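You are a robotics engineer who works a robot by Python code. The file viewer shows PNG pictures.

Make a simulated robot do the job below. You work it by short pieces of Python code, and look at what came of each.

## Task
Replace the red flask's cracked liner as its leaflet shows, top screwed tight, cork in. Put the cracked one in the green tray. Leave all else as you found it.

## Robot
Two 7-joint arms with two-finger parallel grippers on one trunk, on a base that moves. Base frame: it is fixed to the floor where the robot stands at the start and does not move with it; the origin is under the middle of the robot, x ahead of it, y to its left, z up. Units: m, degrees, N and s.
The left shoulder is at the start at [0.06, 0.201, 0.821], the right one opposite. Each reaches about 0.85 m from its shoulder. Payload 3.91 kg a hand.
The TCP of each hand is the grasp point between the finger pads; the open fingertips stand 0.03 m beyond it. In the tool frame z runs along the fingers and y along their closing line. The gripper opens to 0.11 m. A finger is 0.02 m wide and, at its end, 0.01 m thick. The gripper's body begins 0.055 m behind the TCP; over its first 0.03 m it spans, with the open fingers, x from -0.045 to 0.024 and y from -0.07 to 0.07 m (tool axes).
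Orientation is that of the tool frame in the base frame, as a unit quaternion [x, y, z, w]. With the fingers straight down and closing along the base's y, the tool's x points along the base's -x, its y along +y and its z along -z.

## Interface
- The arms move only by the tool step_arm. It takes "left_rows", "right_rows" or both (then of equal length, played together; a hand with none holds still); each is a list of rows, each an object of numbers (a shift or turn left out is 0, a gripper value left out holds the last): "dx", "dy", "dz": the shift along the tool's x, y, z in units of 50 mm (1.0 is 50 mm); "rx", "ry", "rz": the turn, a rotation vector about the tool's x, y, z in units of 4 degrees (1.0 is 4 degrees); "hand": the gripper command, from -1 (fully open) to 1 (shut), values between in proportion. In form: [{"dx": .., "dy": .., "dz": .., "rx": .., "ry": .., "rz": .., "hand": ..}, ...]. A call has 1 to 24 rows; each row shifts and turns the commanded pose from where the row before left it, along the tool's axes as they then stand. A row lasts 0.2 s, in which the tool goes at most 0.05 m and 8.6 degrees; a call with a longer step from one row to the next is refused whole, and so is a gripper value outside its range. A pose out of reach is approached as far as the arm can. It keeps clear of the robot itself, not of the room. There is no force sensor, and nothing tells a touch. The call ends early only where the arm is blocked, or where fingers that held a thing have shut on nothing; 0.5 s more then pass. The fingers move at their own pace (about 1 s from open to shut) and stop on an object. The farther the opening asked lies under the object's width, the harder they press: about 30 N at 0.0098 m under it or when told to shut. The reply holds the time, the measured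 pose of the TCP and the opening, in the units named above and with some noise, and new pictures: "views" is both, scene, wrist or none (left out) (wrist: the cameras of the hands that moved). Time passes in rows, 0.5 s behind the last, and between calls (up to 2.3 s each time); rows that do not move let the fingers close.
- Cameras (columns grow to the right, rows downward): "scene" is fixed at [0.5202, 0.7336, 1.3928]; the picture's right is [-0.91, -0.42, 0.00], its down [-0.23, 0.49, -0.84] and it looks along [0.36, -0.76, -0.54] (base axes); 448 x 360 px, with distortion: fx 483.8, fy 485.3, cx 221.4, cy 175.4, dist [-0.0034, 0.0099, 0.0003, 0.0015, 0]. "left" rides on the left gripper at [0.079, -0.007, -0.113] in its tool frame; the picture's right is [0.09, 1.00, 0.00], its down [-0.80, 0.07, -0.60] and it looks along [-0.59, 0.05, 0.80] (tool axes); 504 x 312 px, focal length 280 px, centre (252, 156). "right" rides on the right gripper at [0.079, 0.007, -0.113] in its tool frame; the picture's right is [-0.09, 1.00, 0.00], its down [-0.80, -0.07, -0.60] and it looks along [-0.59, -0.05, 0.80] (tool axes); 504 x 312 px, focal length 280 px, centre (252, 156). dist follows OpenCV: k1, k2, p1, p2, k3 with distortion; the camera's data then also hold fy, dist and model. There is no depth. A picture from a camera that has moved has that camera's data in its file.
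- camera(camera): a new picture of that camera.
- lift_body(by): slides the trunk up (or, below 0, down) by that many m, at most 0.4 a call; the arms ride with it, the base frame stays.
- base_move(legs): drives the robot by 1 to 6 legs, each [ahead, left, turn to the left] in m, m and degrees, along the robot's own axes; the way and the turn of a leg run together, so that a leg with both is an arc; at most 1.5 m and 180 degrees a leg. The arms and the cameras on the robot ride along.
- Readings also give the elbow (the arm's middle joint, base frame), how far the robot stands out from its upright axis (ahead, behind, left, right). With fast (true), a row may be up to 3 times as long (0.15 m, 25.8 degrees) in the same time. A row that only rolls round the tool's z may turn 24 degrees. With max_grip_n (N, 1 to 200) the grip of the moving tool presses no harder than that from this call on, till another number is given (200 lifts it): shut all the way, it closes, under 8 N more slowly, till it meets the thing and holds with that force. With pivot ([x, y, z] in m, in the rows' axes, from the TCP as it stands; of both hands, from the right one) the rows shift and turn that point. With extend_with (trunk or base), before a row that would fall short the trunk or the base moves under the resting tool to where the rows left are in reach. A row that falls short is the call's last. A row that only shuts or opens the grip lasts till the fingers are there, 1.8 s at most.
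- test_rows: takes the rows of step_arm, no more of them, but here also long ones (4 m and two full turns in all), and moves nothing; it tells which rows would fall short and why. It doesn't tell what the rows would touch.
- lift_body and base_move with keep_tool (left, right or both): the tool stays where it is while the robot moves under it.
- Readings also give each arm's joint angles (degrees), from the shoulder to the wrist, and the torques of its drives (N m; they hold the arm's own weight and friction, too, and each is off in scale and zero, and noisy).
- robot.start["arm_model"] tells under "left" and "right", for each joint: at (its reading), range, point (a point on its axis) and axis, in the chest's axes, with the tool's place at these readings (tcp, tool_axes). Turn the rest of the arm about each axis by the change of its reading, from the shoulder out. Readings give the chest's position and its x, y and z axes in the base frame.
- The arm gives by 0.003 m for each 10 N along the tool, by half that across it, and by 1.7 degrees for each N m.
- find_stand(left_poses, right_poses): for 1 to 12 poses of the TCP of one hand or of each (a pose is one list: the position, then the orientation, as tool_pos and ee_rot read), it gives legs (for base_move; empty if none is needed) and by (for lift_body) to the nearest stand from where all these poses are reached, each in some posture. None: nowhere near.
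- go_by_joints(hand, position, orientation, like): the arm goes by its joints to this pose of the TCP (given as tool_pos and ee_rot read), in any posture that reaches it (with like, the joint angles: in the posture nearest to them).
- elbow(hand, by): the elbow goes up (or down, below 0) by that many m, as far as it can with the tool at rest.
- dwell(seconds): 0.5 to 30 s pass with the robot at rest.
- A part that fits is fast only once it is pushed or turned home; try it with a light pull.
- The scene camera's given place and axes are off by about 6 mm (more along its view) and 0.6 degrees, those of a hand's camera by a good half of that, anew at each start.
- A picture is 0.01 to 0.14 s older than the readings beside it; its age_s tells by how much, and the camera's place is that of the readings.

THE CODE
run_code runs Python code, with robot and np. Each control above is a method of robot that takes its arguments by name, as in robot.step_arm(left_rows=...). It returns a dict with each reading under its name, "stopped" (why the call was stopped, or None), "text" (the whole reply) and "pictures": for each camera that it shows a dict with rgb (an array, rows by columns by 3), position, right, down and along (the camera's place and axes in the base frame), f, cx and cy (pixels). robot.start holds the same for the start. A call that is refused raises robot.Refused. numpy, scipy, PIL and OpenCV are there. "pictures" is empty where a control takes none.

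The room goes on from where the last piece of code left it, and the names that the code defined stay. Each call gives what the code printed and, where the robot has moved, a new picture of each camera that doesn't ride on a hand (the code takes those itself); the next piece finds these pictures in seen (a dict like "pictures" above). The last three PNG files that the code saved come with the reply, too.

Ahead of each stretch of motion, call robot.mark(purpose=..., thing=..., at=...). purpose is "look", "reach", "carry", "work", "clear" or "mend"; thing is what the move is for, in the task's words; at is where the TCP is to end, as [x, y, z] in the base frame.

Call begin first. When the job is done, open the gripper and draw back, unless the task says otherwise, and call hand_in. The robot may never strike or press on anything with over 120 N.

Request:
begin()

```text
The code runs in /workdir/runs/start0.
time_s: 0.0
left_tool_pos: [0.4937, 0.1743, 1.0175]
left_ee_rot: [0.0, 1.0, 0.001, 0.0]
left_opening: 0.1101
left_joint angles: [-21.5, 27.7, -1.5, 49.2, -19.2, 109.2, 14.8]
left_joint torques: [-4.52, -12.54, 1.92, -5.46, 0.04, 0.02, 0.09]
left_elbow: [0.2059, 0.2513, 1.1216]
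right_tool_pos: [0.4058, -0.1823, 1.0106]
right_ee_rot: [0.0, 1.0, 0.0, -0.001]
right_opening: 0.11
right_joint angles: [-18.0, 11.6, 7.8, 72.2, -20.2, 104.4, 22.0]
right_joint torques: [-2.17, -5.91, 1.8, -8.18, 0.0, 0.02, -0.01]
right_elbow: [0.1258, -0.2948, 1.1379]
trunk travel left (down, up): [-0.265, 0.325]
robot x, y, heading: [-0.0041, -0.0, 0.1]
stands out: [0.539, 0.287, 0.321, 0.371]
chest position: [0.0, 0.0009, 0.8199]
chest axes: [[1.0, 0.0, -0.0017], [0.0, 1.0, 0.0001], [0.0017, -0.0001, 1.0]]
at 0 s; pictures: scene
```

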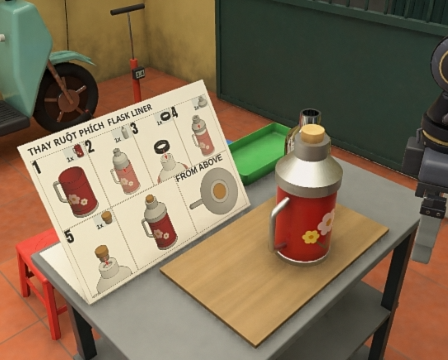

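```python
from PIL import Image
import cv2, json
print(robot.start.keys())
print(robot.start['arm_model'])
def save(p,name,s=2):
    im=Image.fromarray(p['rgb']); im=im.resize((im.width*s,im.height*s),Image.LANCZOS); im.save(name)
P={}
for c in ['scene','left','right']:
    r=robot.camera(camera=c)
    p=r['pictures'][c]; P[c]=p
    print({k:v for k,v in p.items() if k!='rgb'})
    save(p,c+'.png',3 if c=='scene' else 2)
```

```text
dict_keys(['stopped', 'text', 'time_s', 'left_tool_pos', 'left_ee_rot', 'left_opening', 'left_joint angles', 'left_joint torques', 'left_elbow', 'right_tool_pos', 'right_ee_rot', 'right_opening', 'right_joint angles', 'right_joint torques', 'right_elbow', 'trunk travel left (down, up)', 'robot x, y, heading', 'stands out', 'chest position', 'chest axes', 'pictures', 'arm_model'])
{'left': {'at': [-21.51, 27.69, -1.46, 49.17, -19.22, 109.23, 14.76], 'range': [[-129.0, 129.0], [-84.0, 118.0], [-147.0, 147.0], [2.0, 152.0], [-164.0, 164.0], [-115.0, 115.0], [-172.0, 172.0]], 'point': [[0.0588, 0.1463, -0.1509], [0.0586, 0.2015, 0.0003], [0.1022, 0.2161, 0.0907], [0.2042, 0.2501, 0.3015], [0.2952, 0.226, 0.3346], [0.4888, 0.175, 0.4049], [0.489, 0.175, 0.3349]], 'axis': [[-0.0016, 0.343, 0.9394], [0.3673, 0.8739, -0.3185], [-0.4307, -0.1437, -0.891], [0.3462, 0.8854, -0.3101], [-0.9122, 0.2405, -0.3317], [0.2547, 0.967, 0.0005], [-0.0026, 0.0001, 1.0]], 'slides': [False, False, False, False, False, False, False], 'tcp': [0.4893, 0.175, 0.1999], 'tool_axes': [[-1.0, -0.0001, -0.0026], [-0.0001, 1.0, -0.0001], [0.0026, -0.0001, -1.0]]}, 'right': {'at': [-17.97, 11.58, 7.76, 72.21, -20.22, 104.41, 22.01], 'range': [[-129.0, 129.0], [-84.0, 118.0], [-147.0, 147.0], [2.0, 152.0], [-164.0, 164.0], [-115.0, 115.0], [-172.0, 172.0]], 'point': [[0.0588,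 -0.1462, -0.1508], [0.0586, -0.2013, 0.0003], [0.0778, -0.2295, 0.0959], [0.1225, -0.2952, 0.3187], [0.2121, -0.2589, 0.3438], [0.4025, -0.182, 0.397], [0.4027, -0.182, 0.327]], 'axis': [[0.0016, 0.3428, -0.9394], [-0.3091, 0.8936, 0.3255], [0.1893, -0.2777, 0.9419], [-0.4322, 0.8377, 0.3338], [0.8974, 0.3629, 0.2511], [-0.3747, 0.9272, -0.0008], [0.0025, 0.0001, -1.0]], 'slides': [False, False, False, False, False, False, False], 'tcp': [0.403, -0.1819, 0.192], 'tool_axes': [[-1.0, 0.0, -0.0025], [0.0, 1.0, 0.0001], [0.0025, 0.0001, -1.0]]}}
{'position': array([0.5202, 0.7336, 1.3928]), 'right': array([-0.9064, -0.4223,  0.    ]), 'down': array([-0.2275,  0.4883, -0.8425]), 'along': array([ 0.3558, -0.7637, -0.5387]), 'f': 483.8, 'cx': 221.4, 'cy': 175.4, 'fy': 485.3, 'dist': array([-0.0034,  0.0099,  0.0003,  0.0015,  0.    ]), 'model': 'radial', 'age_s': 0.069}
{'position': array([0.4152, 0.1678, 1.1327]), 'right': array([-8.840e-02,  9.961e-01,  3.000e-04]), 'down': array([0.8016, 0.0709, 0.5937]), 'along': array([ 0.5913,  0.0528, -0.8047]), 'f': 279.6, 'cx': 252.0, 'cy': 156.0, 'age_s': 0.018}
{'position': array([ 0.3274, -0.1763,  1.1219]), 'right': array([0.0881, 0.9961, 0.0019]), 'down': array([ 0.8007, -0.072 ,  0.5948]), 'along': array([ 0.5926, -0.0509, -0.8039]), 'f': 279.6, 'cx': 252.0, 'cy': 156.0, 'age_s': 0.036}
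at 0 s; pictures: scene.png, left.png, right.png
```

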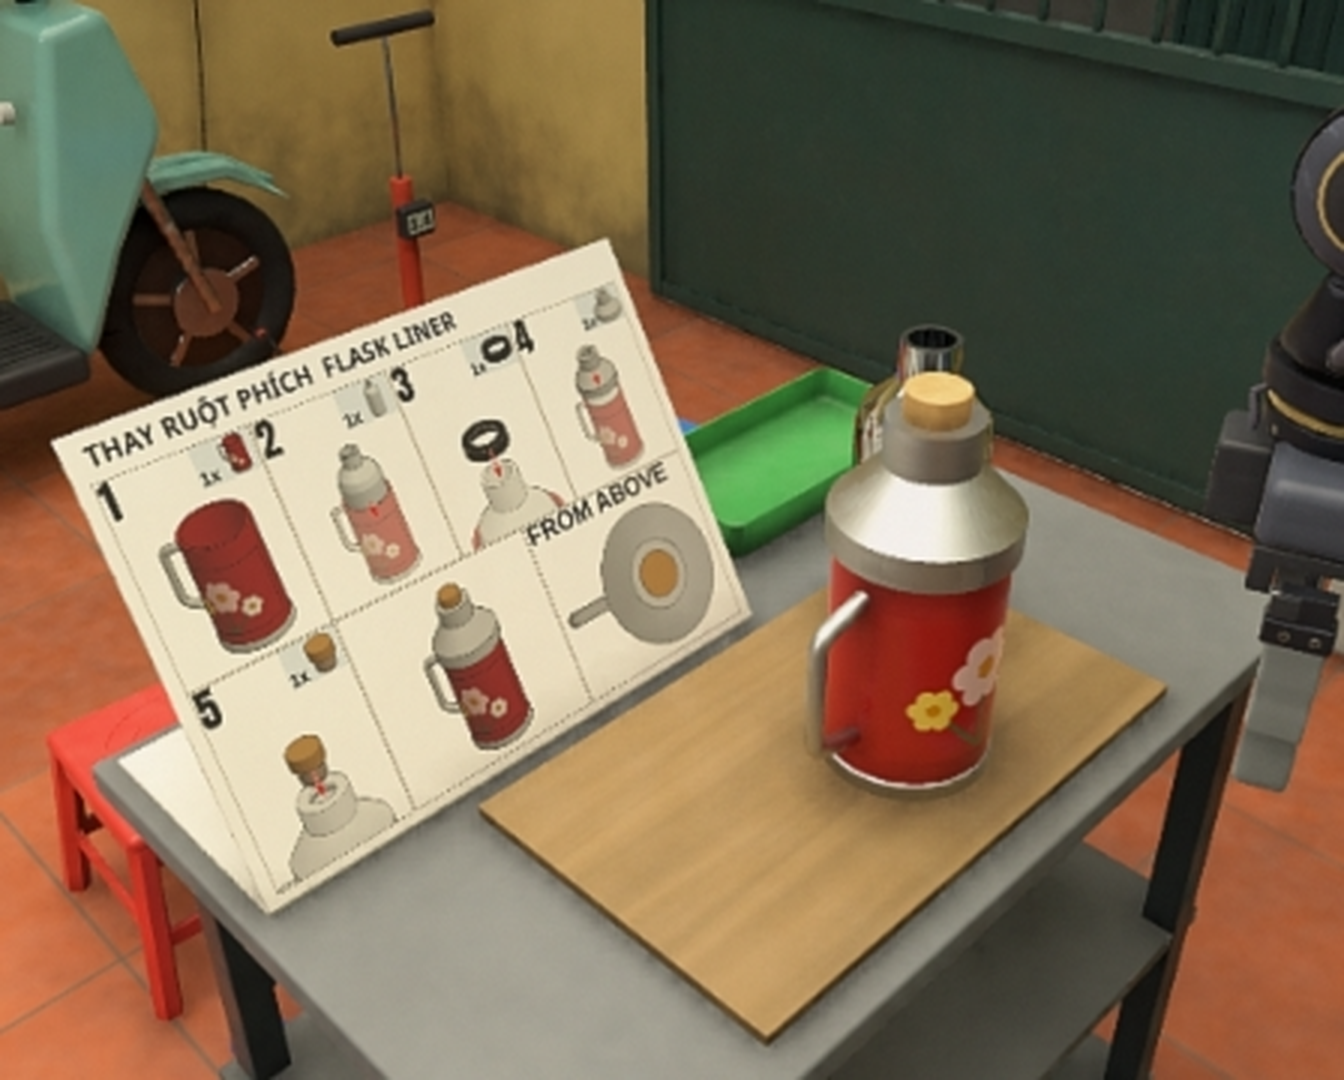

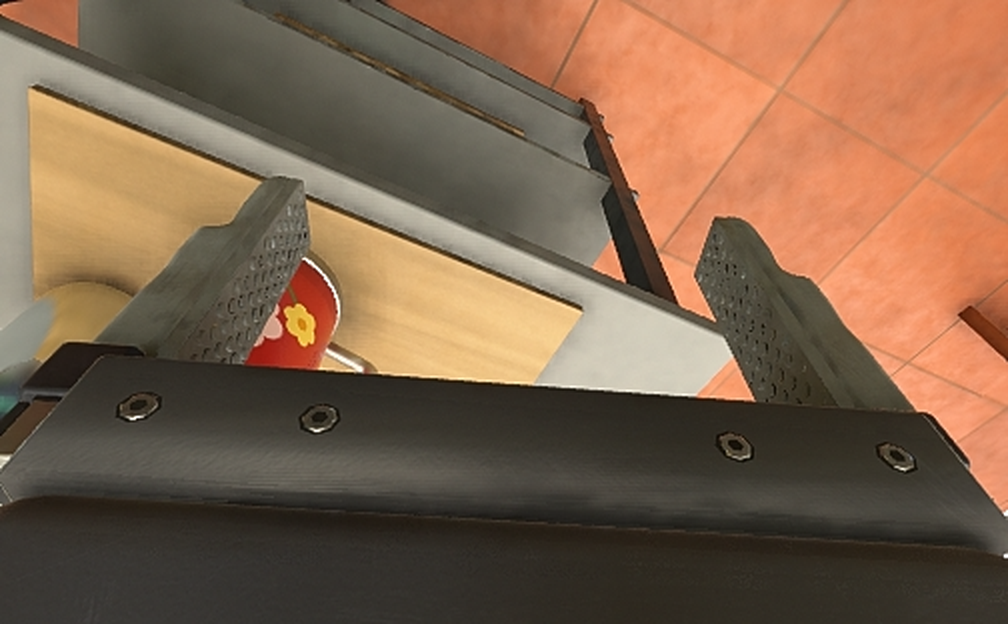

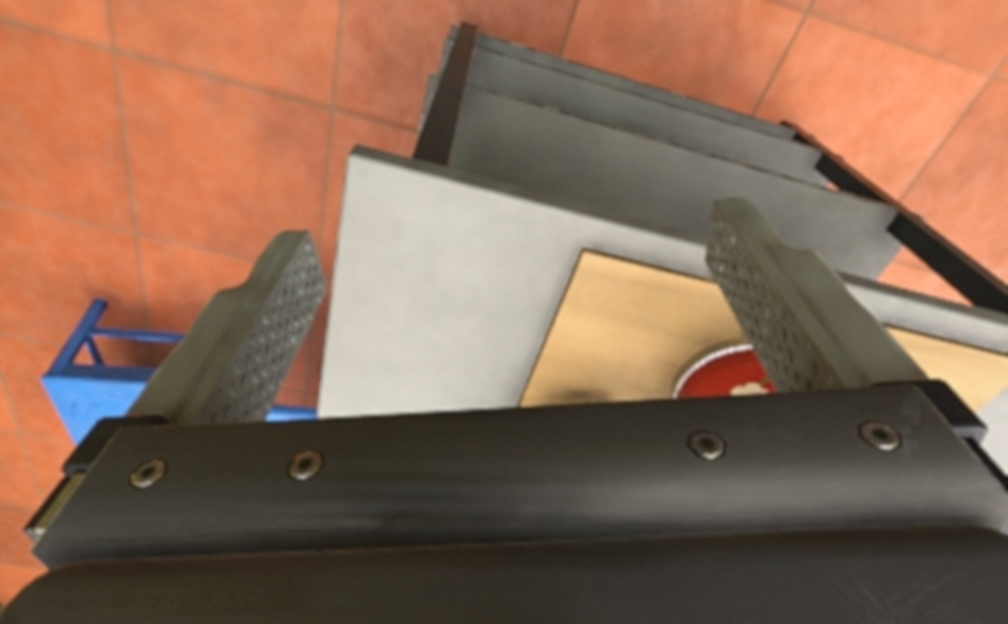

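```python
def avg(c,n=8):
    a=[];
    for i in range(n):
        p=robot.camera(camera=c)['pictures'][c]; a.append(p['rgb'].astype(float))
    p=dict(p); p['rgb']=np.clip(np.mean(a,0),0,255).astype(np.uint8); return p
def crop(p,box,name,s=6,grid=10):
    from PIL import ImageDraw
    im=Image.fromarray(p['rgb']).crop(box); im=im.resize((im.width*s,im.height*s),Image.BICUBIC)
    if grid:
        d=ImageDraw.Draw(im)
        for x in range((box[0]//grid+1)*grid,box[2],grid):
            X=(x-box[0]+.5)*s; d.line([(X,0),(X,8)],fill=(0,255,255)); d.text((X+2,8),str(x),fill=(0,255,255))
        for y in range((box[1]//grid+1)*grid,box[3],grid):
            Y=(y-box[1]+.5)*s; d.line([(0,Y),(8,Y)],fill=(0,255,255)); d.text((10,Y-5),str(y),fill=(0,255,255))
    im.save(name)
S0=avg('scene')
crop(S0,(10,70,260,310),'a.png',5,0)
crop(S0,(220,95,400,280),'b.png',6)
print(robot.camera(camera='scene')['text'])
```

```text
taken
at 0 s; pictures: a.png, b.png
```

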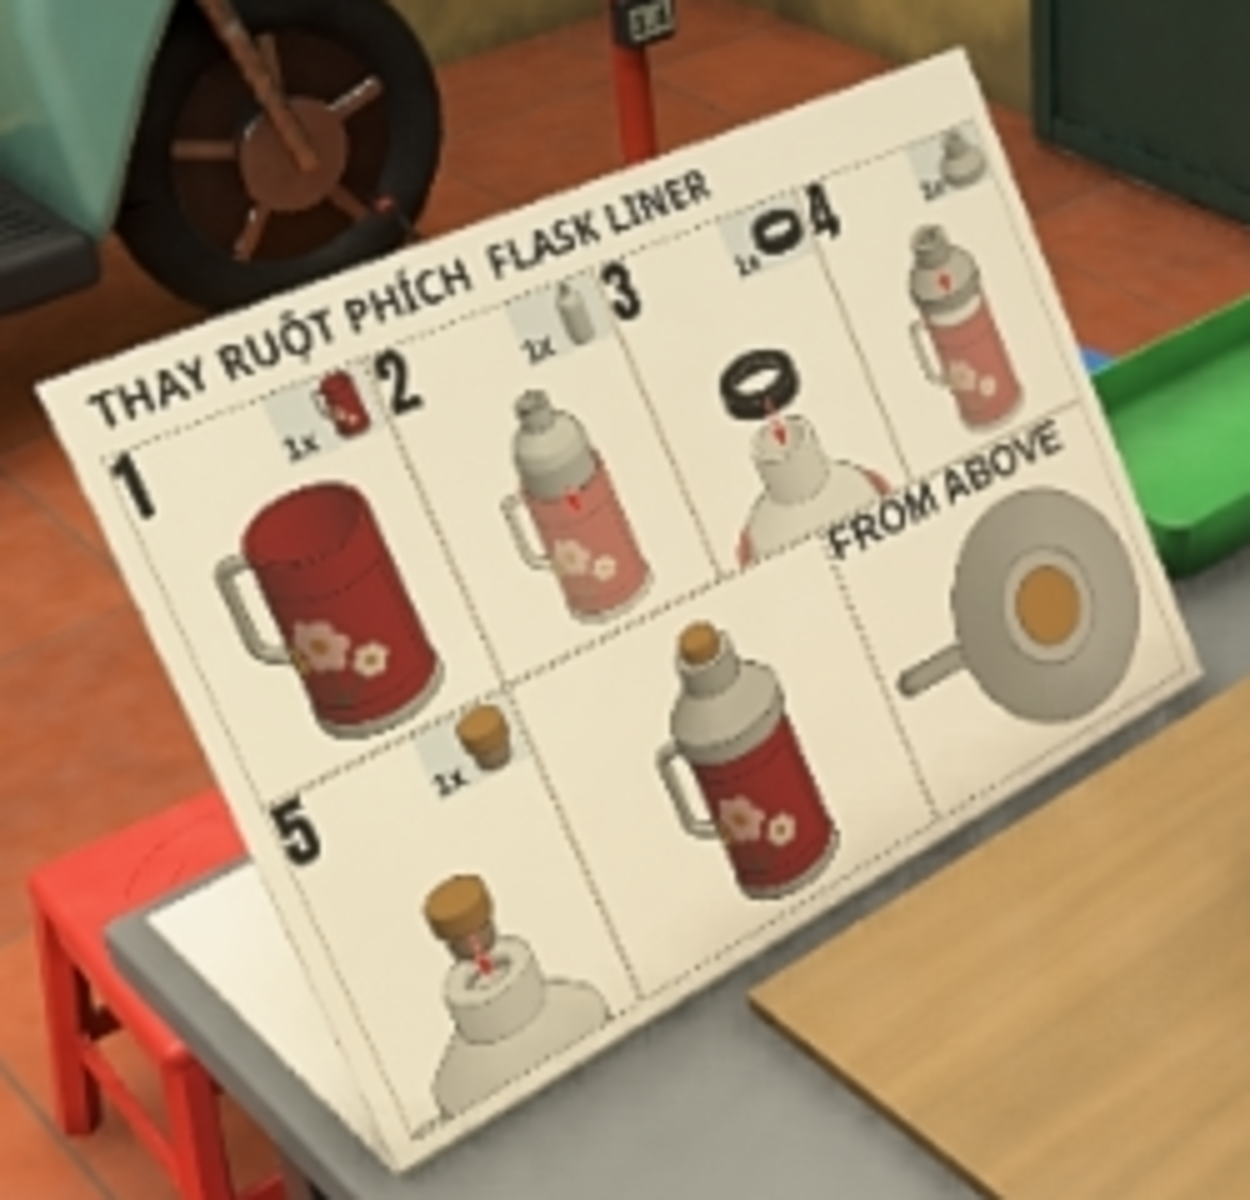

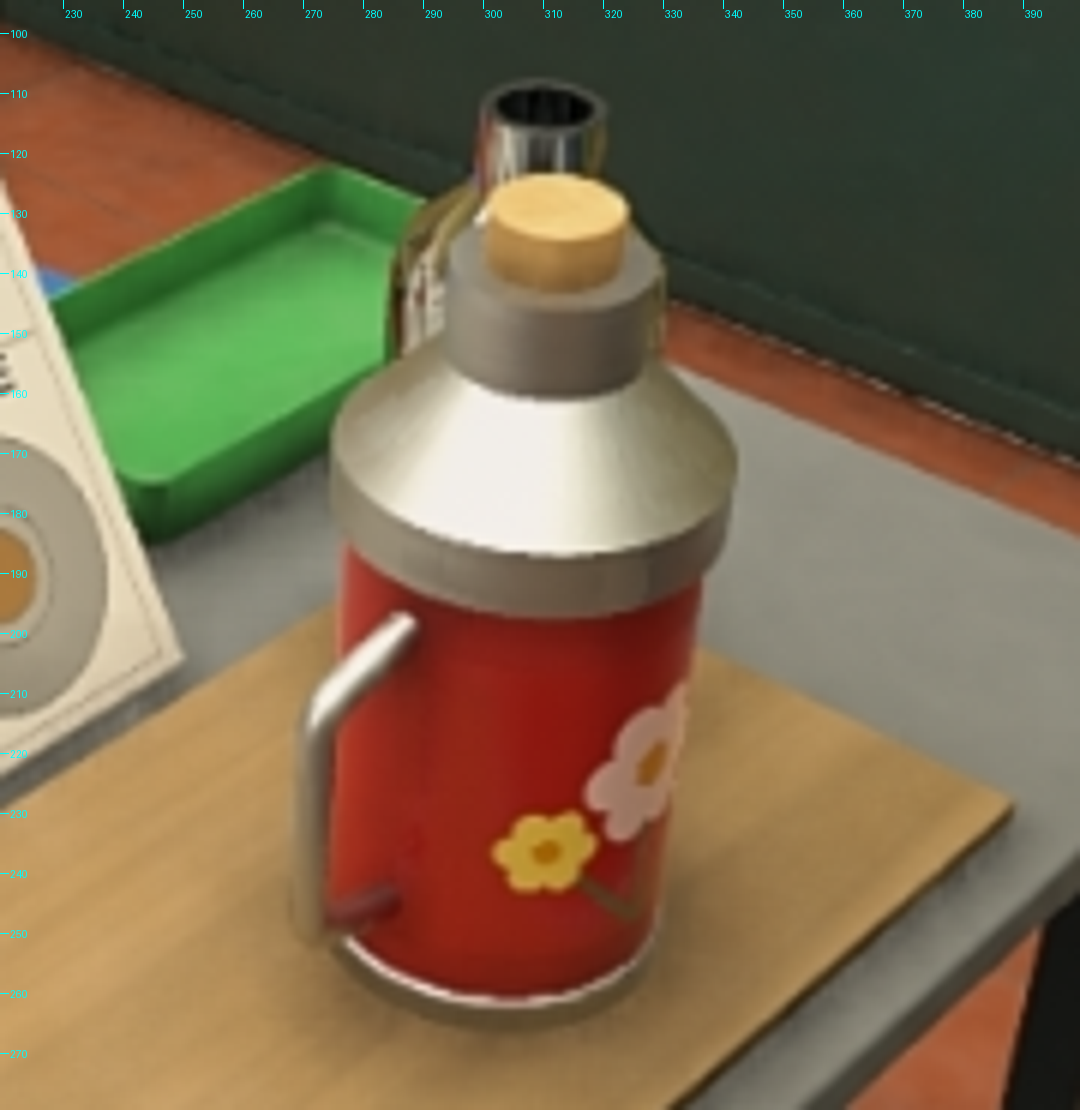

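```python
from scipy.spatial.transform import Rotation as Rot
from scipy.optimize import least_squares
np.set_printoptions(precision=4,suppress=True)
def ray(p,u,v):
    x=(u-p['cx'])/p['f']; y=(v-p['cy'])/p.get('fy',p['f'])
    if 'dist' in p:
        K=np.array([[p['f'],0,p['cx']],[0,p['fy'],p['cy']],[0,0,1]])
        x,y=cv2.undistortPoints(np.array([[[u,v]]],float),K,np.array(p['dist']))[0,0]
    d=np.array(p['along'])+x*np.array(p['right'])+y*np.array(p['down']); return np.array(p['position']),d/np.linalg.norm(d)
def proj(p,X):
    X=np.atleast_2d(X)-p['position']; C=np.c_[X@p['right'],X@p['down'],X@p['along']]
    K=np.array([[p['f'],0,p['cx']],[0,p.get('fy',p['f']),p['cy']],[0,0,1]])
    return cv2.projectPoints(C,np.zeros(3),np.zeros(3),K,np.array(p.get('dist',np.zeros(5)),float))[0][:,0]
def onz(p,u,v,z):
    o,d=ray(p,u,v); return o+d*(z-o[2])/d[2]
def tri(*obs):
    A=np.zeros((3,3));b=np.zeros(3)
    for p,u,v in obs:
        o,d=ray(p,u,v); M=np.eye(3)-np.outer(d,d);A+=M;b+=M@o
    X=np.linalg.solve(A,b); return X,[np.round(proj(p,X)[0]-[u,v],1) for p,u,v in obs]
L0=avg('left');R0=avg('right')
print(tri((S0,388.3,228.3),(L0,15,43.3),(R0,291.3,125.3)))
print(tri((S0,255.5,345),(L0,291.3,154.5)))
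crop(L0,(100,100,220,200),'a.png',8)
crop(R0,(300,140,420,220),'b.png',8)
crop(S0,(140,200,448,360),'c.png',4)
```

```text
(array([ 0.5416, -0.1335,  0.7539]), [array([-1.2, -0.2]), array([-2.4,  1.3]), array([ 1.2, -2.8])])
(array([0.6828, 0.2575, 0.7562]), [array([-0.1, -0.1]), array([ 0.1, -0.1])])
at 0 s; pictures: a.png, b.png, c.png
```

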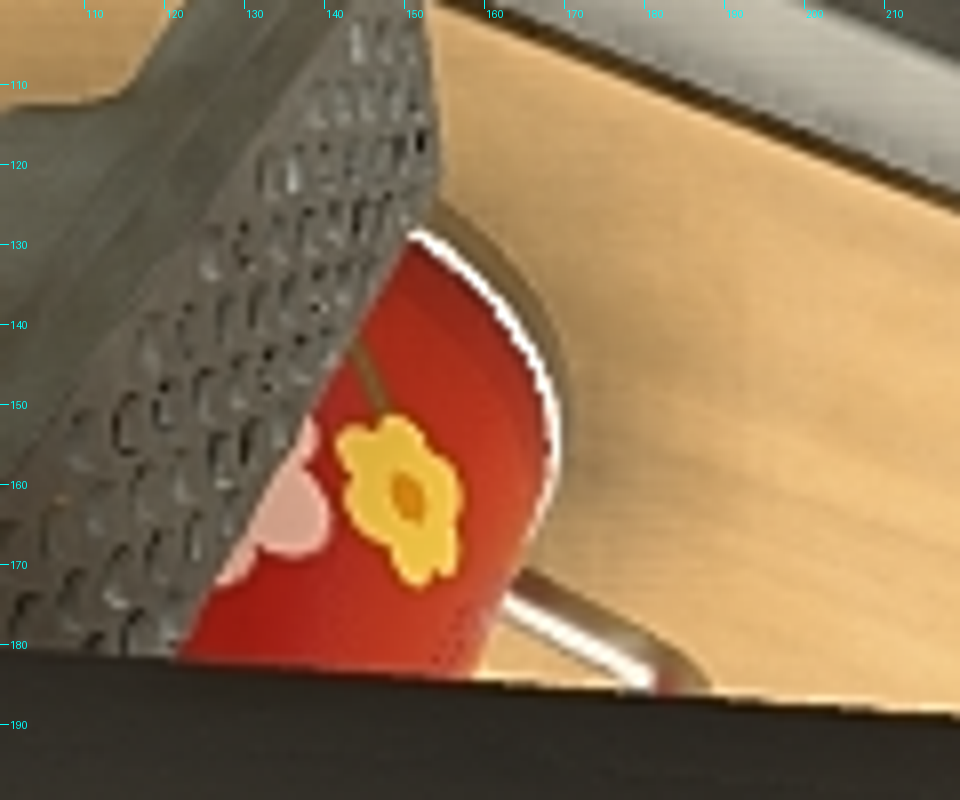

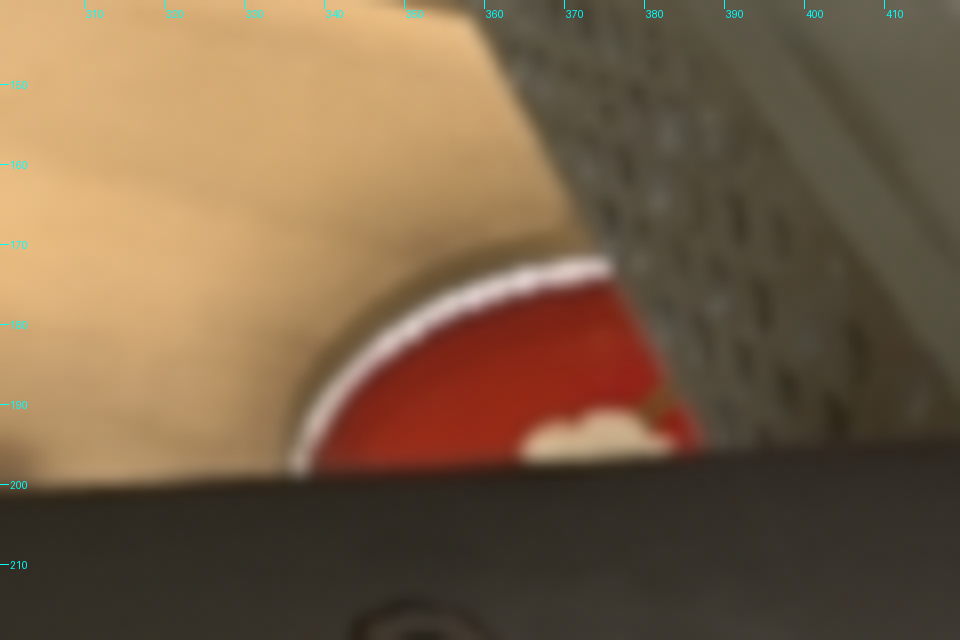

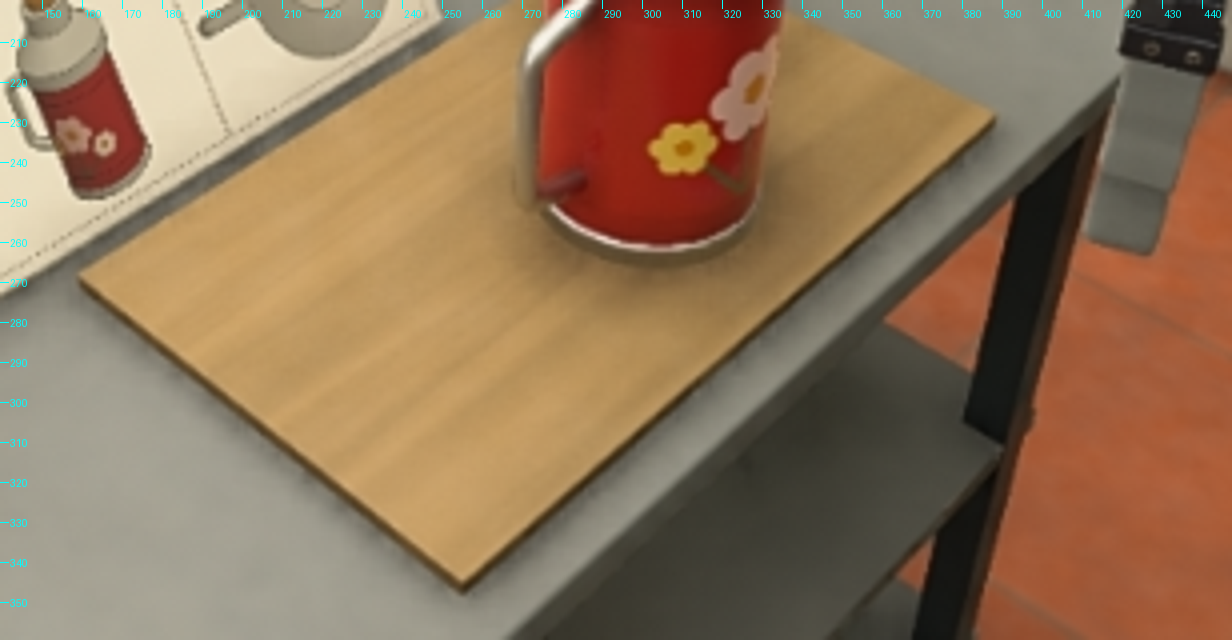

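```python
from PIL import ImageDraw
ZB=0.755
for n,uv in dict(bl=(159.5,268.5),br=(388.3,228.3),bf=(255.5,345)).items(): print(n,onz(S0,*uv,ZB))
for n,uv in dict(leafL=(89.5,304),leafR=(249.8,204.5),trayC=(245,185),tabR=(419,191),tabL=(31,256)).items(): print(n,onz(S0,*uv,0.75))
for n,uv in dict(tray1=(245,175),tray2=(274,121.5),tray3=(228,144),tray4=(282,155)).items(): print(n,onz(S0,*uv,0.778))
print('tab',onz(R0,176,74,.75),onz(R0,160,205,.75),onz(L0,365,170,.75))
print('flower',tri((S0,310.5,236.3),(L0,150.5,161.6)))
def circ(c,r,z,n=360):
    t=np.linspace(0,2*np.pi,n); return np.c_[c[0]+r*np.cos(t),c[1]+r*np.sin(t),np.full(n,z)]
def cres(p,pts,c,r,z):
    # signed radial residual in px-ish
    q=proj(p,circ(c,r,z,1440)); return [np.min(np.linalg.norm(q-np.array(a),axis=1))*np.sign(np.linalg.norm(onz(p,*a,z)[:2]-c)-r) for a in pts]
def px(box,s,pts): return [(box[0]+x/s-.5,box[1]+y/s-.5) for x,y in pts]
bS=px((220,95),6,[(345,945),(400,982),(450,998),(510,1004),(570,996),(620,973),(650,940)])
bL=px((100,100),8,[(420,235),(470,272),(515,325),(545,385),(555,440),(548,490)])
bR=px((300,140),8,[(298,465),(330,405),(390,340),(460,295),(530,273),(600,266)])
f=lambda x: np.r_[cres(S0,bS,x[:2],x[2],x[3]),cres(L0,bL,x[:2],x[2],x[3]),cres(R0,bR,x[:2],x[2],x[3])]
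s=least_squares(f,[0.68,0,0.055,0.765],diff_step=1e-3,x_scale=0.01); print(s.x,s.fun)
for p,b in((S0,bS),(L0,bL),(R0,bR)):
    Q=np.array([onz(p,*a,0.765)[:2] for a in b]); s=least_squares(lambda x:np.linalg.norm(Q-x[:2],axis=1)-x[2],[.68,0,.055]);print(s.x)
    s=least_squares(lambda x:np.linalg.norm(Q-x[:2],axis=1)-.054,[.68,0]);print(s.x)
```

```text
bl [0.9102 0.1727 0.755 ]
br [ 0.5392 -0.1324  0.755 ]
bf [0.683  0.2568 0.755 ]
leafL [0.9782 0.296  0.75  ]
leafR [ 0.8355 -0.0947  0.75  ]
trayC [ 0.8756 -0.163   0.75  ]
tabR [ 0.4962 -0.3121  0.75  ]
tabL [1.1598 0.245  0.75  ]
tray1 [ 0.8765 -0.1631  0.778 ]
tray2 [ 0.9105 -0.4595  0.778 ]
tray3 [ 0.975  -0.2835  0.778 ]
tray4 [ 0.8279 -0.289   0.778 ]
tab [ 0.4542 -0.2905  0.75  ] [ 0.7012 -0.3841  0.75  ] [0.7094 0.3945 0.75  ]
flower (array([0.6609, 0.0497, 0.828 ]), [array([-0., -0.]), array([ 0., -0.])])
[0.6915 0.0021 0.0571 0.7691] [-0.1156  0.4705  0.646   0.7884  0.9307  0.98    0.8692  0.4953  0.6236
  0.3078 -0.1496 -0.7075 -1.3938  1.4822  0.0354 -0.4617 -0.6205 -1.3624
 -2.3556]
[ 0.6903 -0.0004  0.0567]
[0.6889 0.0024]
[0.6904 0.0036 0.0535]
[0.6906 0.003 ]
[ 0.6984 -0.0001  0.0557]
[ 0.697  -0.0014]
at 0 s; pictures: none, as the robot has not moved
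```

```python
C=np.array([0.690,0.001])
def fit(p,pts,c,r0,z0):
    al=np.array(p['along'][:2]); d=c-p['position'][:2]; d/=np.linalg.norm(d); lat=np.array([-d[1],d[0]])
    def f(x):
        Q=np.array([onz(p,*a,x[1])[:2] for a in pts]); return np.linalg.norm(Q-c-lat*x[2],axis=1)-x[0]
    s=least_squares(f,[r0,z0,0]); return s.x,np.abs(s.fun).max()
B=(220,95)
print('cork top',fit(S0,px(B,6,[(488,207),(510,183),(557,173),(605,184),(629,209),(605,233),(557,241),(510,232)]),C,.02,1.0))
print('cork bot',fit(S0,px(B,6,[(487,265),(510,285),(555,294),(600,285),(622,268)]),C,.02,1.0))
print('neck top',fit(S0,px(B,6,[(447,262),(480,295),(550,311),(620,298),(654,265)]),C,.03,1.0))
print('neck bot',fit(S0,px(B,6,[(445,355),(480,386),(545,400),(610,388),(645,360)]),C,.03,1.0))
print('skirt top',fit(S0,px(B,6,[(331,445),(370,505),(440,541),(540,556),(640,541),(715,503),(738,460)]),C,.05,.93))
print('skirt bot',fit(S0,px(B,6,[(336,520),(390,580),(460,608),(540,618),(630,608),(700,570)]),C,.05,.92))
# handle
print(tri((S0,*px(B,6,[(318,925)])[0]),(L0,*px((100,100),8,[(680,690)])[0])))
for z in (.79,.8,.81): print(onz(L0,*px((100,100),8,[(515,592)])[0],z),onz(L0,*px((100,100),8,[(670,675)])[0],z))
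for z in (.89,.9,.91): print(onz(S0,*px(B,6,[(405,622)])[0],z),onz(S0,*px(B,6,[(318,715)])[0],z))
# spare
for z in (.94,.95,.96,.97,.98,1.0):
    Q=np.array([onz(S0,*a,z) for a in px(B,6,[(481,106),(606,110),(544,79),(543,135)])]);print(z,Q.mean(0),np.linalg.norm(Q[0]-Q[1]))
```

```text
cork top (array([0.0204, 1.0157, 0.0006]), np.float64(0.0016296942318023283))
cork bot (array([0.0194, 0.9984, 0.0008]), np.float64(0.0009917571339452882))
neck top (array([0.0295, 0.9985, 0.002 ]), np.float64(0.0013892180357347288))
neck bot (array([0.0293, 0.9698, 0.001 ]), np.float64(0.00122401578973683))
skirt top (array([0.0599, 0.9371, 0.0019]), np.float64(0.00220377866838134))
skirt bot (array([0.0572, 0.9135, 0.0014]), np.float64(0.00048146231421640484))
(array([0.7184, 0.0897, 0.8098]), [array([-0.1, -0.3]), array([ 0.2, -0.3])])
[0.714  0.0532 0.79  ] [0.7337 0.0827 0.79  ]
[0.7053 0.0565 0.8   ] [0.7244 0.0852 0.8   ]
[0.6966 0.0599 0.81  ] [0.7151 0.0877 0.81  ]
[0.7135 0.0396 0.89  ] [0.7214 0.094  0.89  ]
[0.7097 0.0534 0.9   ] [0.7174 0.1067 0.9   ]
[0.7058 0.0672 0.91  ] [0.7134 0.1194 0.91  ]
0.94 [ 0.7515 -0.2204  0.94  ] 0.0449409374046598
0.95 [ 0.7464 -0.1993  0.95  ] 0.043948425536182265
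0.96 [ 0.7413 -0.1782  0.96  ] 0.042955913667704786
0.97 [ 0.7362 -0.1571  0.97  ] 0.04196340179922747
0.98 [ 0.7311 -0.1361  0.98  ] 0.04097088993074989
1.0 [ 0.7209 -0.0939  1.    ] 0.038985866193794995
at 0 s; pictures: none, as the robot has not moved
```

```python
TH=np.radians(-20.0); U=np.array([np.cos(TH),np.sin(TH),0]); V=np.array([-np.sin(TH),np.cos(TH),0]); Z=np.array([0,0,1.])
def T(u,v,z): return u*U+v*V+z*Z
def uv(X): X=np.array(X); return np.array([X[:2]@U[:2],X[:2]@V[:2]]+list(X[2:]))
def ori(yaw,tilt=0):
    # fingers down, camera on the side opposite to yaw direction; tilt leans the fingers toward yaw direction
    return Rot.from_euler('z',yaw,degrees=True)*Rot.from_euler('y',-tilt,degrees=True)*Rot.from_quat([0,1,0,0])
def pose(p,R): return [float(a) for a in list(p)+list(R.as_quat())]
print(uv([.69,.001]),uv([.718,.09]),[uv(a) for a in ([.8765,-.1631],[.9105,-.4595],[.975,-.2835],[.4542,-.2905],[.7094,.3945])])
crop(L0,(0,120,100,200),'a.png',8)
Lp=[pose([.718,.09,.85],ori(-110,65))]
for tl in (0,15,30):
    Rp=[pose([.69,0,1.0],ori(-20)),pose([.69,0,1.19],ori(-20,tl)),pose(T(.94,0,.98),ori(-20,tl)),pose(T(.62,-.03,.79),ori(-20))]
    print(tl,robot.find_stand(left_poses=Lp,right_poses=Rp)['text'])
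```

```text
[0.648  0.2369] [0.6439 0.3301] [array([0.8794, 0.1465]), array([ 1.0127, -0.1204]), array([1.0132, 0.0671]), array([ 0.5262, -0.1176]), array([0.5317, 0.6133])]
0 legs: [[0.3, 0.15, 0.0], [0.0, 0.0, 15.0]]
by: 0.3
15 legs: [[0.3, 0.15, 0.0]]
by: 0.3
30 legs: [[0.225, 0.0, 0.0]]
by: 0.2
at 0 s; pictures: scene, a.png
```

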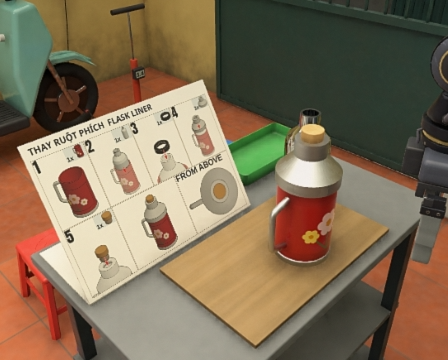

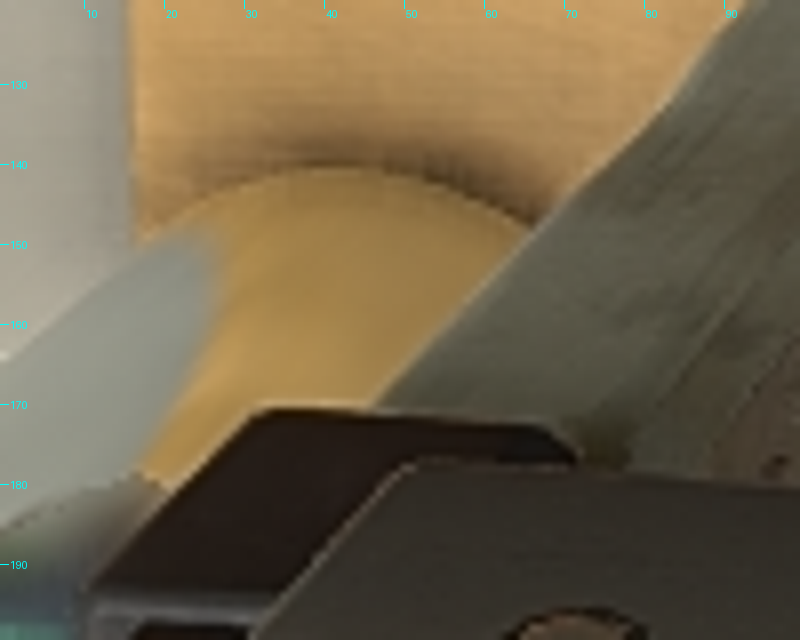

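```python
AM=robot.start['arm_model']
def fk(h,q,cp,cR):
    m=AM[h]; R=np.eye(3); t=np.zeros(3); pts=[]
    for i in range(7):
        a=np.array(m['axis'][i]); p=np.array(m['point'][i]); pts.append(R@p+t)
        Ri=Rot.from_rotvec(a/np.linalg.norm(a)*np.radians(q[i]-m['at'][i])).as_matrix()
        t=t+R@(p-Ri@p); R=R@Ri
    P_=R@np.array(m['tcp'])+t; Rt=R@np.array(m['tool_axes']).T
    return cp+cR@P_,Rot.from_matrix(cR@Rt),np.array([cp+cR@p for p in pts])
def ik(h,p,R,cp,cR,q0):
    rg=np.array(AM[h]['range']); q0=np.clip(q0,rg[:,0]+1,rg[:,1]-1)
    def f(q):
        a,b,_=fk(h,q,cp,cR); return np.r_[(a-p)*1000,np.degrees((b*R.inv()).as_rotvec())*3,(q-q0)*0.01,((q-rg.mean(1))/(rg[:,1]-rg[:,0])*2)**5]
    s=least_squares(f,q0,bounds=(rg[:,0],rg[:,1])); return s.x,np.linalg.norm(s.fun[:6])
for st in [(.18,.2,1.10),(.18,.28,1.10)]:
    cp=T(*st); cR=Rot.from_euler('z',TH).as_matrix(); print(st,cp)
    for n,h,p,R in [('h65','left',[.718,.09,.86],ori(-108,65)),('h80','left',[.718,.09,.86],ori(-108,80)),('h50','left',[.718,.09,.86],ori(-108,50)),('top','right',[.69,0,1.0],ori(-20)),('hi','right',[.69,0,1.19],ori(-20)),('tray0','right',T(.94,0,.98),ori(-20)),('tray20','right',T(.94,0,.98),ori(-20,20)),('tray30','right',T(.94,0,.98),ori(-20,30)),('low','right',T(.62,-.03,.79),ori(-20)),('hi30','right',[.69,0,1.19],ori(-20,30))]:
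        q,e=ik(h,np.array(p),R,cp,cR,np.array(AM[h]['at'])); pts=fk(h,q,cp,cR)[2]; print(n,q.round(0),round(e,1),proj(S0,pts[[3,5]]).round(0).tolist())
```

```text
(0.18, 0.2, 1.1) [0.2375 0.1264 1.1   ]
h65 [ 61.  81.  60.  94. -27.  47. -94.] 0.0 [[230.0, 375.0], [197.0, 239.0]]
h80 [  64.   89.   60.   88.  -15.   55. -108.] 0.0 [[245.0, 417.0], [190.0, 271.0]]
h50 [ 53.  70.  54.  99. -34.  41. -82.] 0.0 [[218.0, 286.0], [211.0, 204.0]]
top [-29.  48.   5.  84. -24.  62.  47.] 0.0 [[544.0, -101.0], [326.0, 15.0]]
hi [-36.  40.   5.  62. -19.  91.  42.] 0.0 [[597.0, -132.0], [344.0, -137.0]]
tray0 [ -2.  83.   9.   2. -29.  87.   1.] 36.4 [[437.0, 32.0], [296.0, -14.0]]
tray20 [ -1.  72.   4.  24. -26.  65.   6.] 0.0 [[458.0, -1.0], [301.0, -10.0]]
tray30 [ -1.  64.   3.  45. -31.  45.  13.] 0.0 [[482.0, -28.0], [313.0, 1.0]]
low [  3.  54.  -8. 105. -37.  23.  27.] 0.0 [[517.0, -55.0], [402.0, 100.0]]
hi30 [-39.  28.   9.  87. -44.  64.  61.] 0.0 [[672.0, -162.0], [415.0, -110.0]]
(0.18, 0.28, 1.1) [0.2649 0.2016 1.1   ]
h65 [ 53.  85.  59.  98. -34.  37. -84.] 0.0 [[151.0, 396.0], [197.0, 239.0]]
h80 [  58.   94.   61.   92.  -21.   43. -102.] 0.0 [[176.0, 450.0], [190.0, 271.0]]
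h50 [ 43.  73.  52. 101. -41.  32. -69.] 0.0 [[137.0, 288.0], [211.0, 204.0]]
top [-21.  41.   5.  92. -25.  59.  40.] 0.0 [[555.0, -113.0], [326.0, 15.0]]
hi [-28.  31.   6.  71. -20.  89.  35.] 0.0 [[618.0, -145.0], [344.0, -137.0]]
tray0 [  4.  80.   9.   2. -29.  86.  -6.] 39.2 [[427.0, 37.0], [295.0, -13.0]]
tray20 [  5.  72.   6.  20. -24.  67.  -3.] 0.0 [[447.0, 10.0], [301.0, -10.0]]
tray30 [  7.  62.   6.  42. -28.  46.   3.] 0.0 [[475.0, -19.0], [313.0, 1.0]]
low [ 17.  51.  -4. 102. -38.  26.  15.] 0.0 [[526.0, -48.0], [402.0, 100.0]]
hi30 [-30.  18.  10.  96. -43.  60.  54.] 0.0 [[706.0, -170.0], [415.0, -110.0]]
at 0 s; pictures: none, as the robot has not moved
```

```python
robot.mark(purpose='reach',thing='red flask',at=[0.56,-0.18,1.29])
r=robot.lift_body(by=0.28); print(r['stopped'])
r=robot.base_move(legs=[[0.213,0.166,-20]]); print(r['text'])
ST=r
L1=avg('left',4);R1=avg('right',4);save(L1,'a.png');save(R1,'b.png')
```

```text
None
time_s: 6.2
left_tool_pos: [0.7658, 0.1264, 1.2976]
left_ee_rot: [0.173, 0.985, 0.0, -0.001]
left_opening: 0.1101
left_joint angles: [-21.4, 27.7, -1.3, 49.1, -19.3, 109.3, 14.8]
left_joint torques: [-4.61, -12.92, 1.98, -5.22, 0.1, 0.02, 0.05]
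left_elbow: [0.5218, 0.2947, 1.4035]
right_tool_pos: [0.5637, -0.1802, 1.2907]
right_ee_rot: [0.172, 0.985, -0.001, -0.001]
right_opening: 0.11
right_joint angles: [-18.4, 11.6, 7.2, 72.2, -20.1, 104.4, 21.9]
right_joint torques: [-2.41, -6.27, 1.78, -8.06, 0.0, 0.05, 0.02]
right_elbow: [0.2605, -0.1903, 1.4178]
trunk travel left (down, up): [-0.544, 0.046]
robot x, y, heading: [0.2416, 0.1314, -19.9]
stands out: [0.54, 0.287, 0.321, 0.37]
chest position: [0.2446, 0.1281, 1.1004]
chest axes: [[0.9406, -0.3395, -0.002], [0.3395, 0.9406, 0.0], [0.0019, -0.0007, 1.0]]
at 6 s; pictures: scene, a.png, b.png
```

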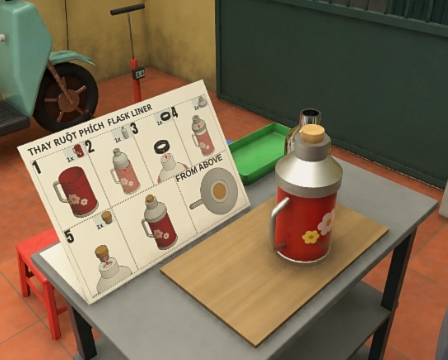

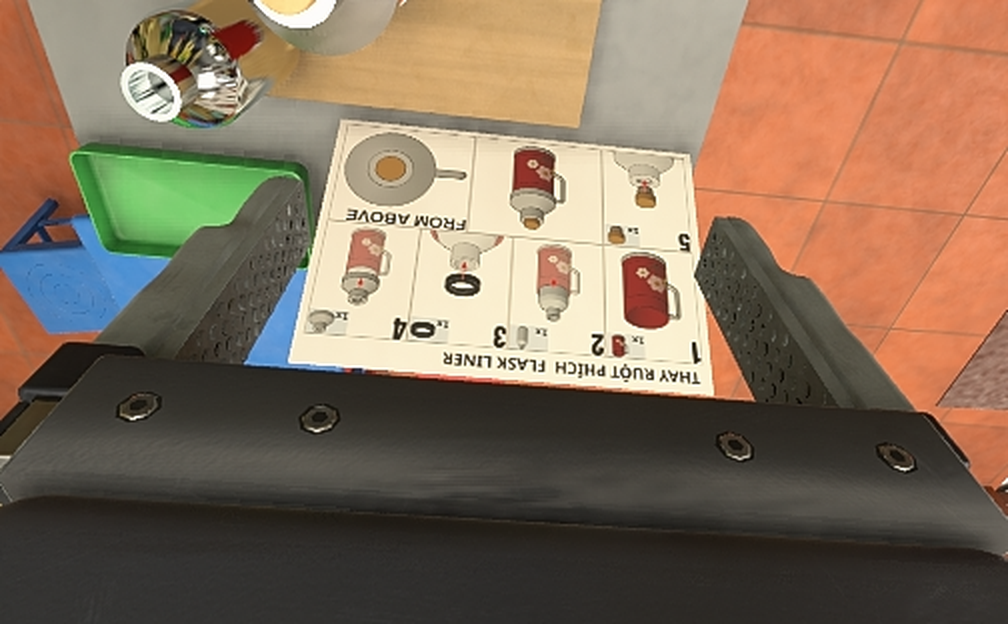

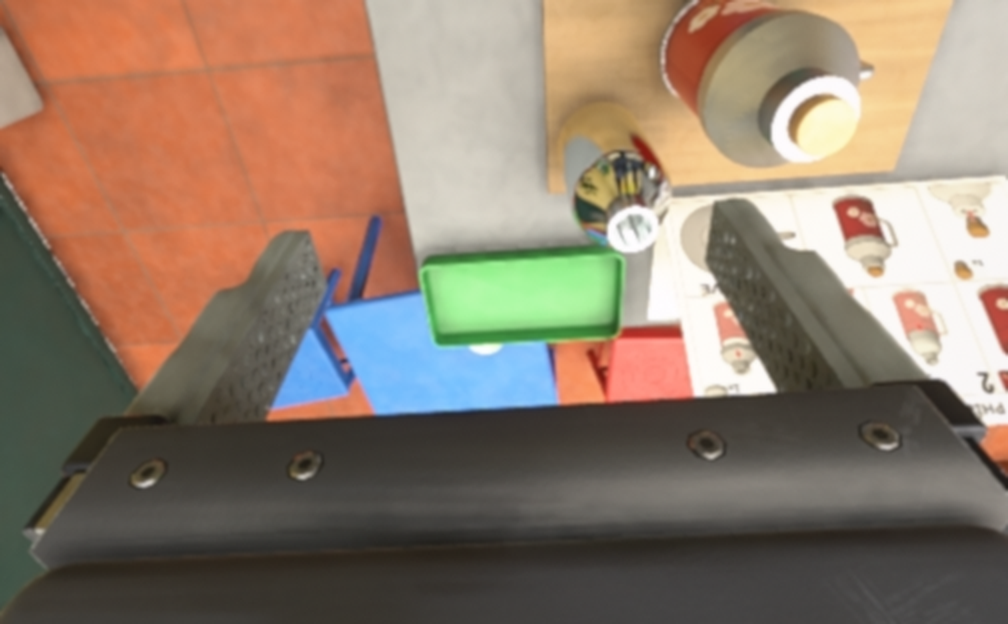

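```python
crop(L1,(20,0,220,140),'a.png',6)
crop(R1,(260,0,460,140),'b.png',6)
im=Image.fromarray(L1['rgb']).crop((140,55,365,200)).rotate(180); im.resize((im.width*6,im.height*6),Image.BICUBIC).save('c.png')
```

```text
at 6 s; pictures: a.png, b.png, c.png
```

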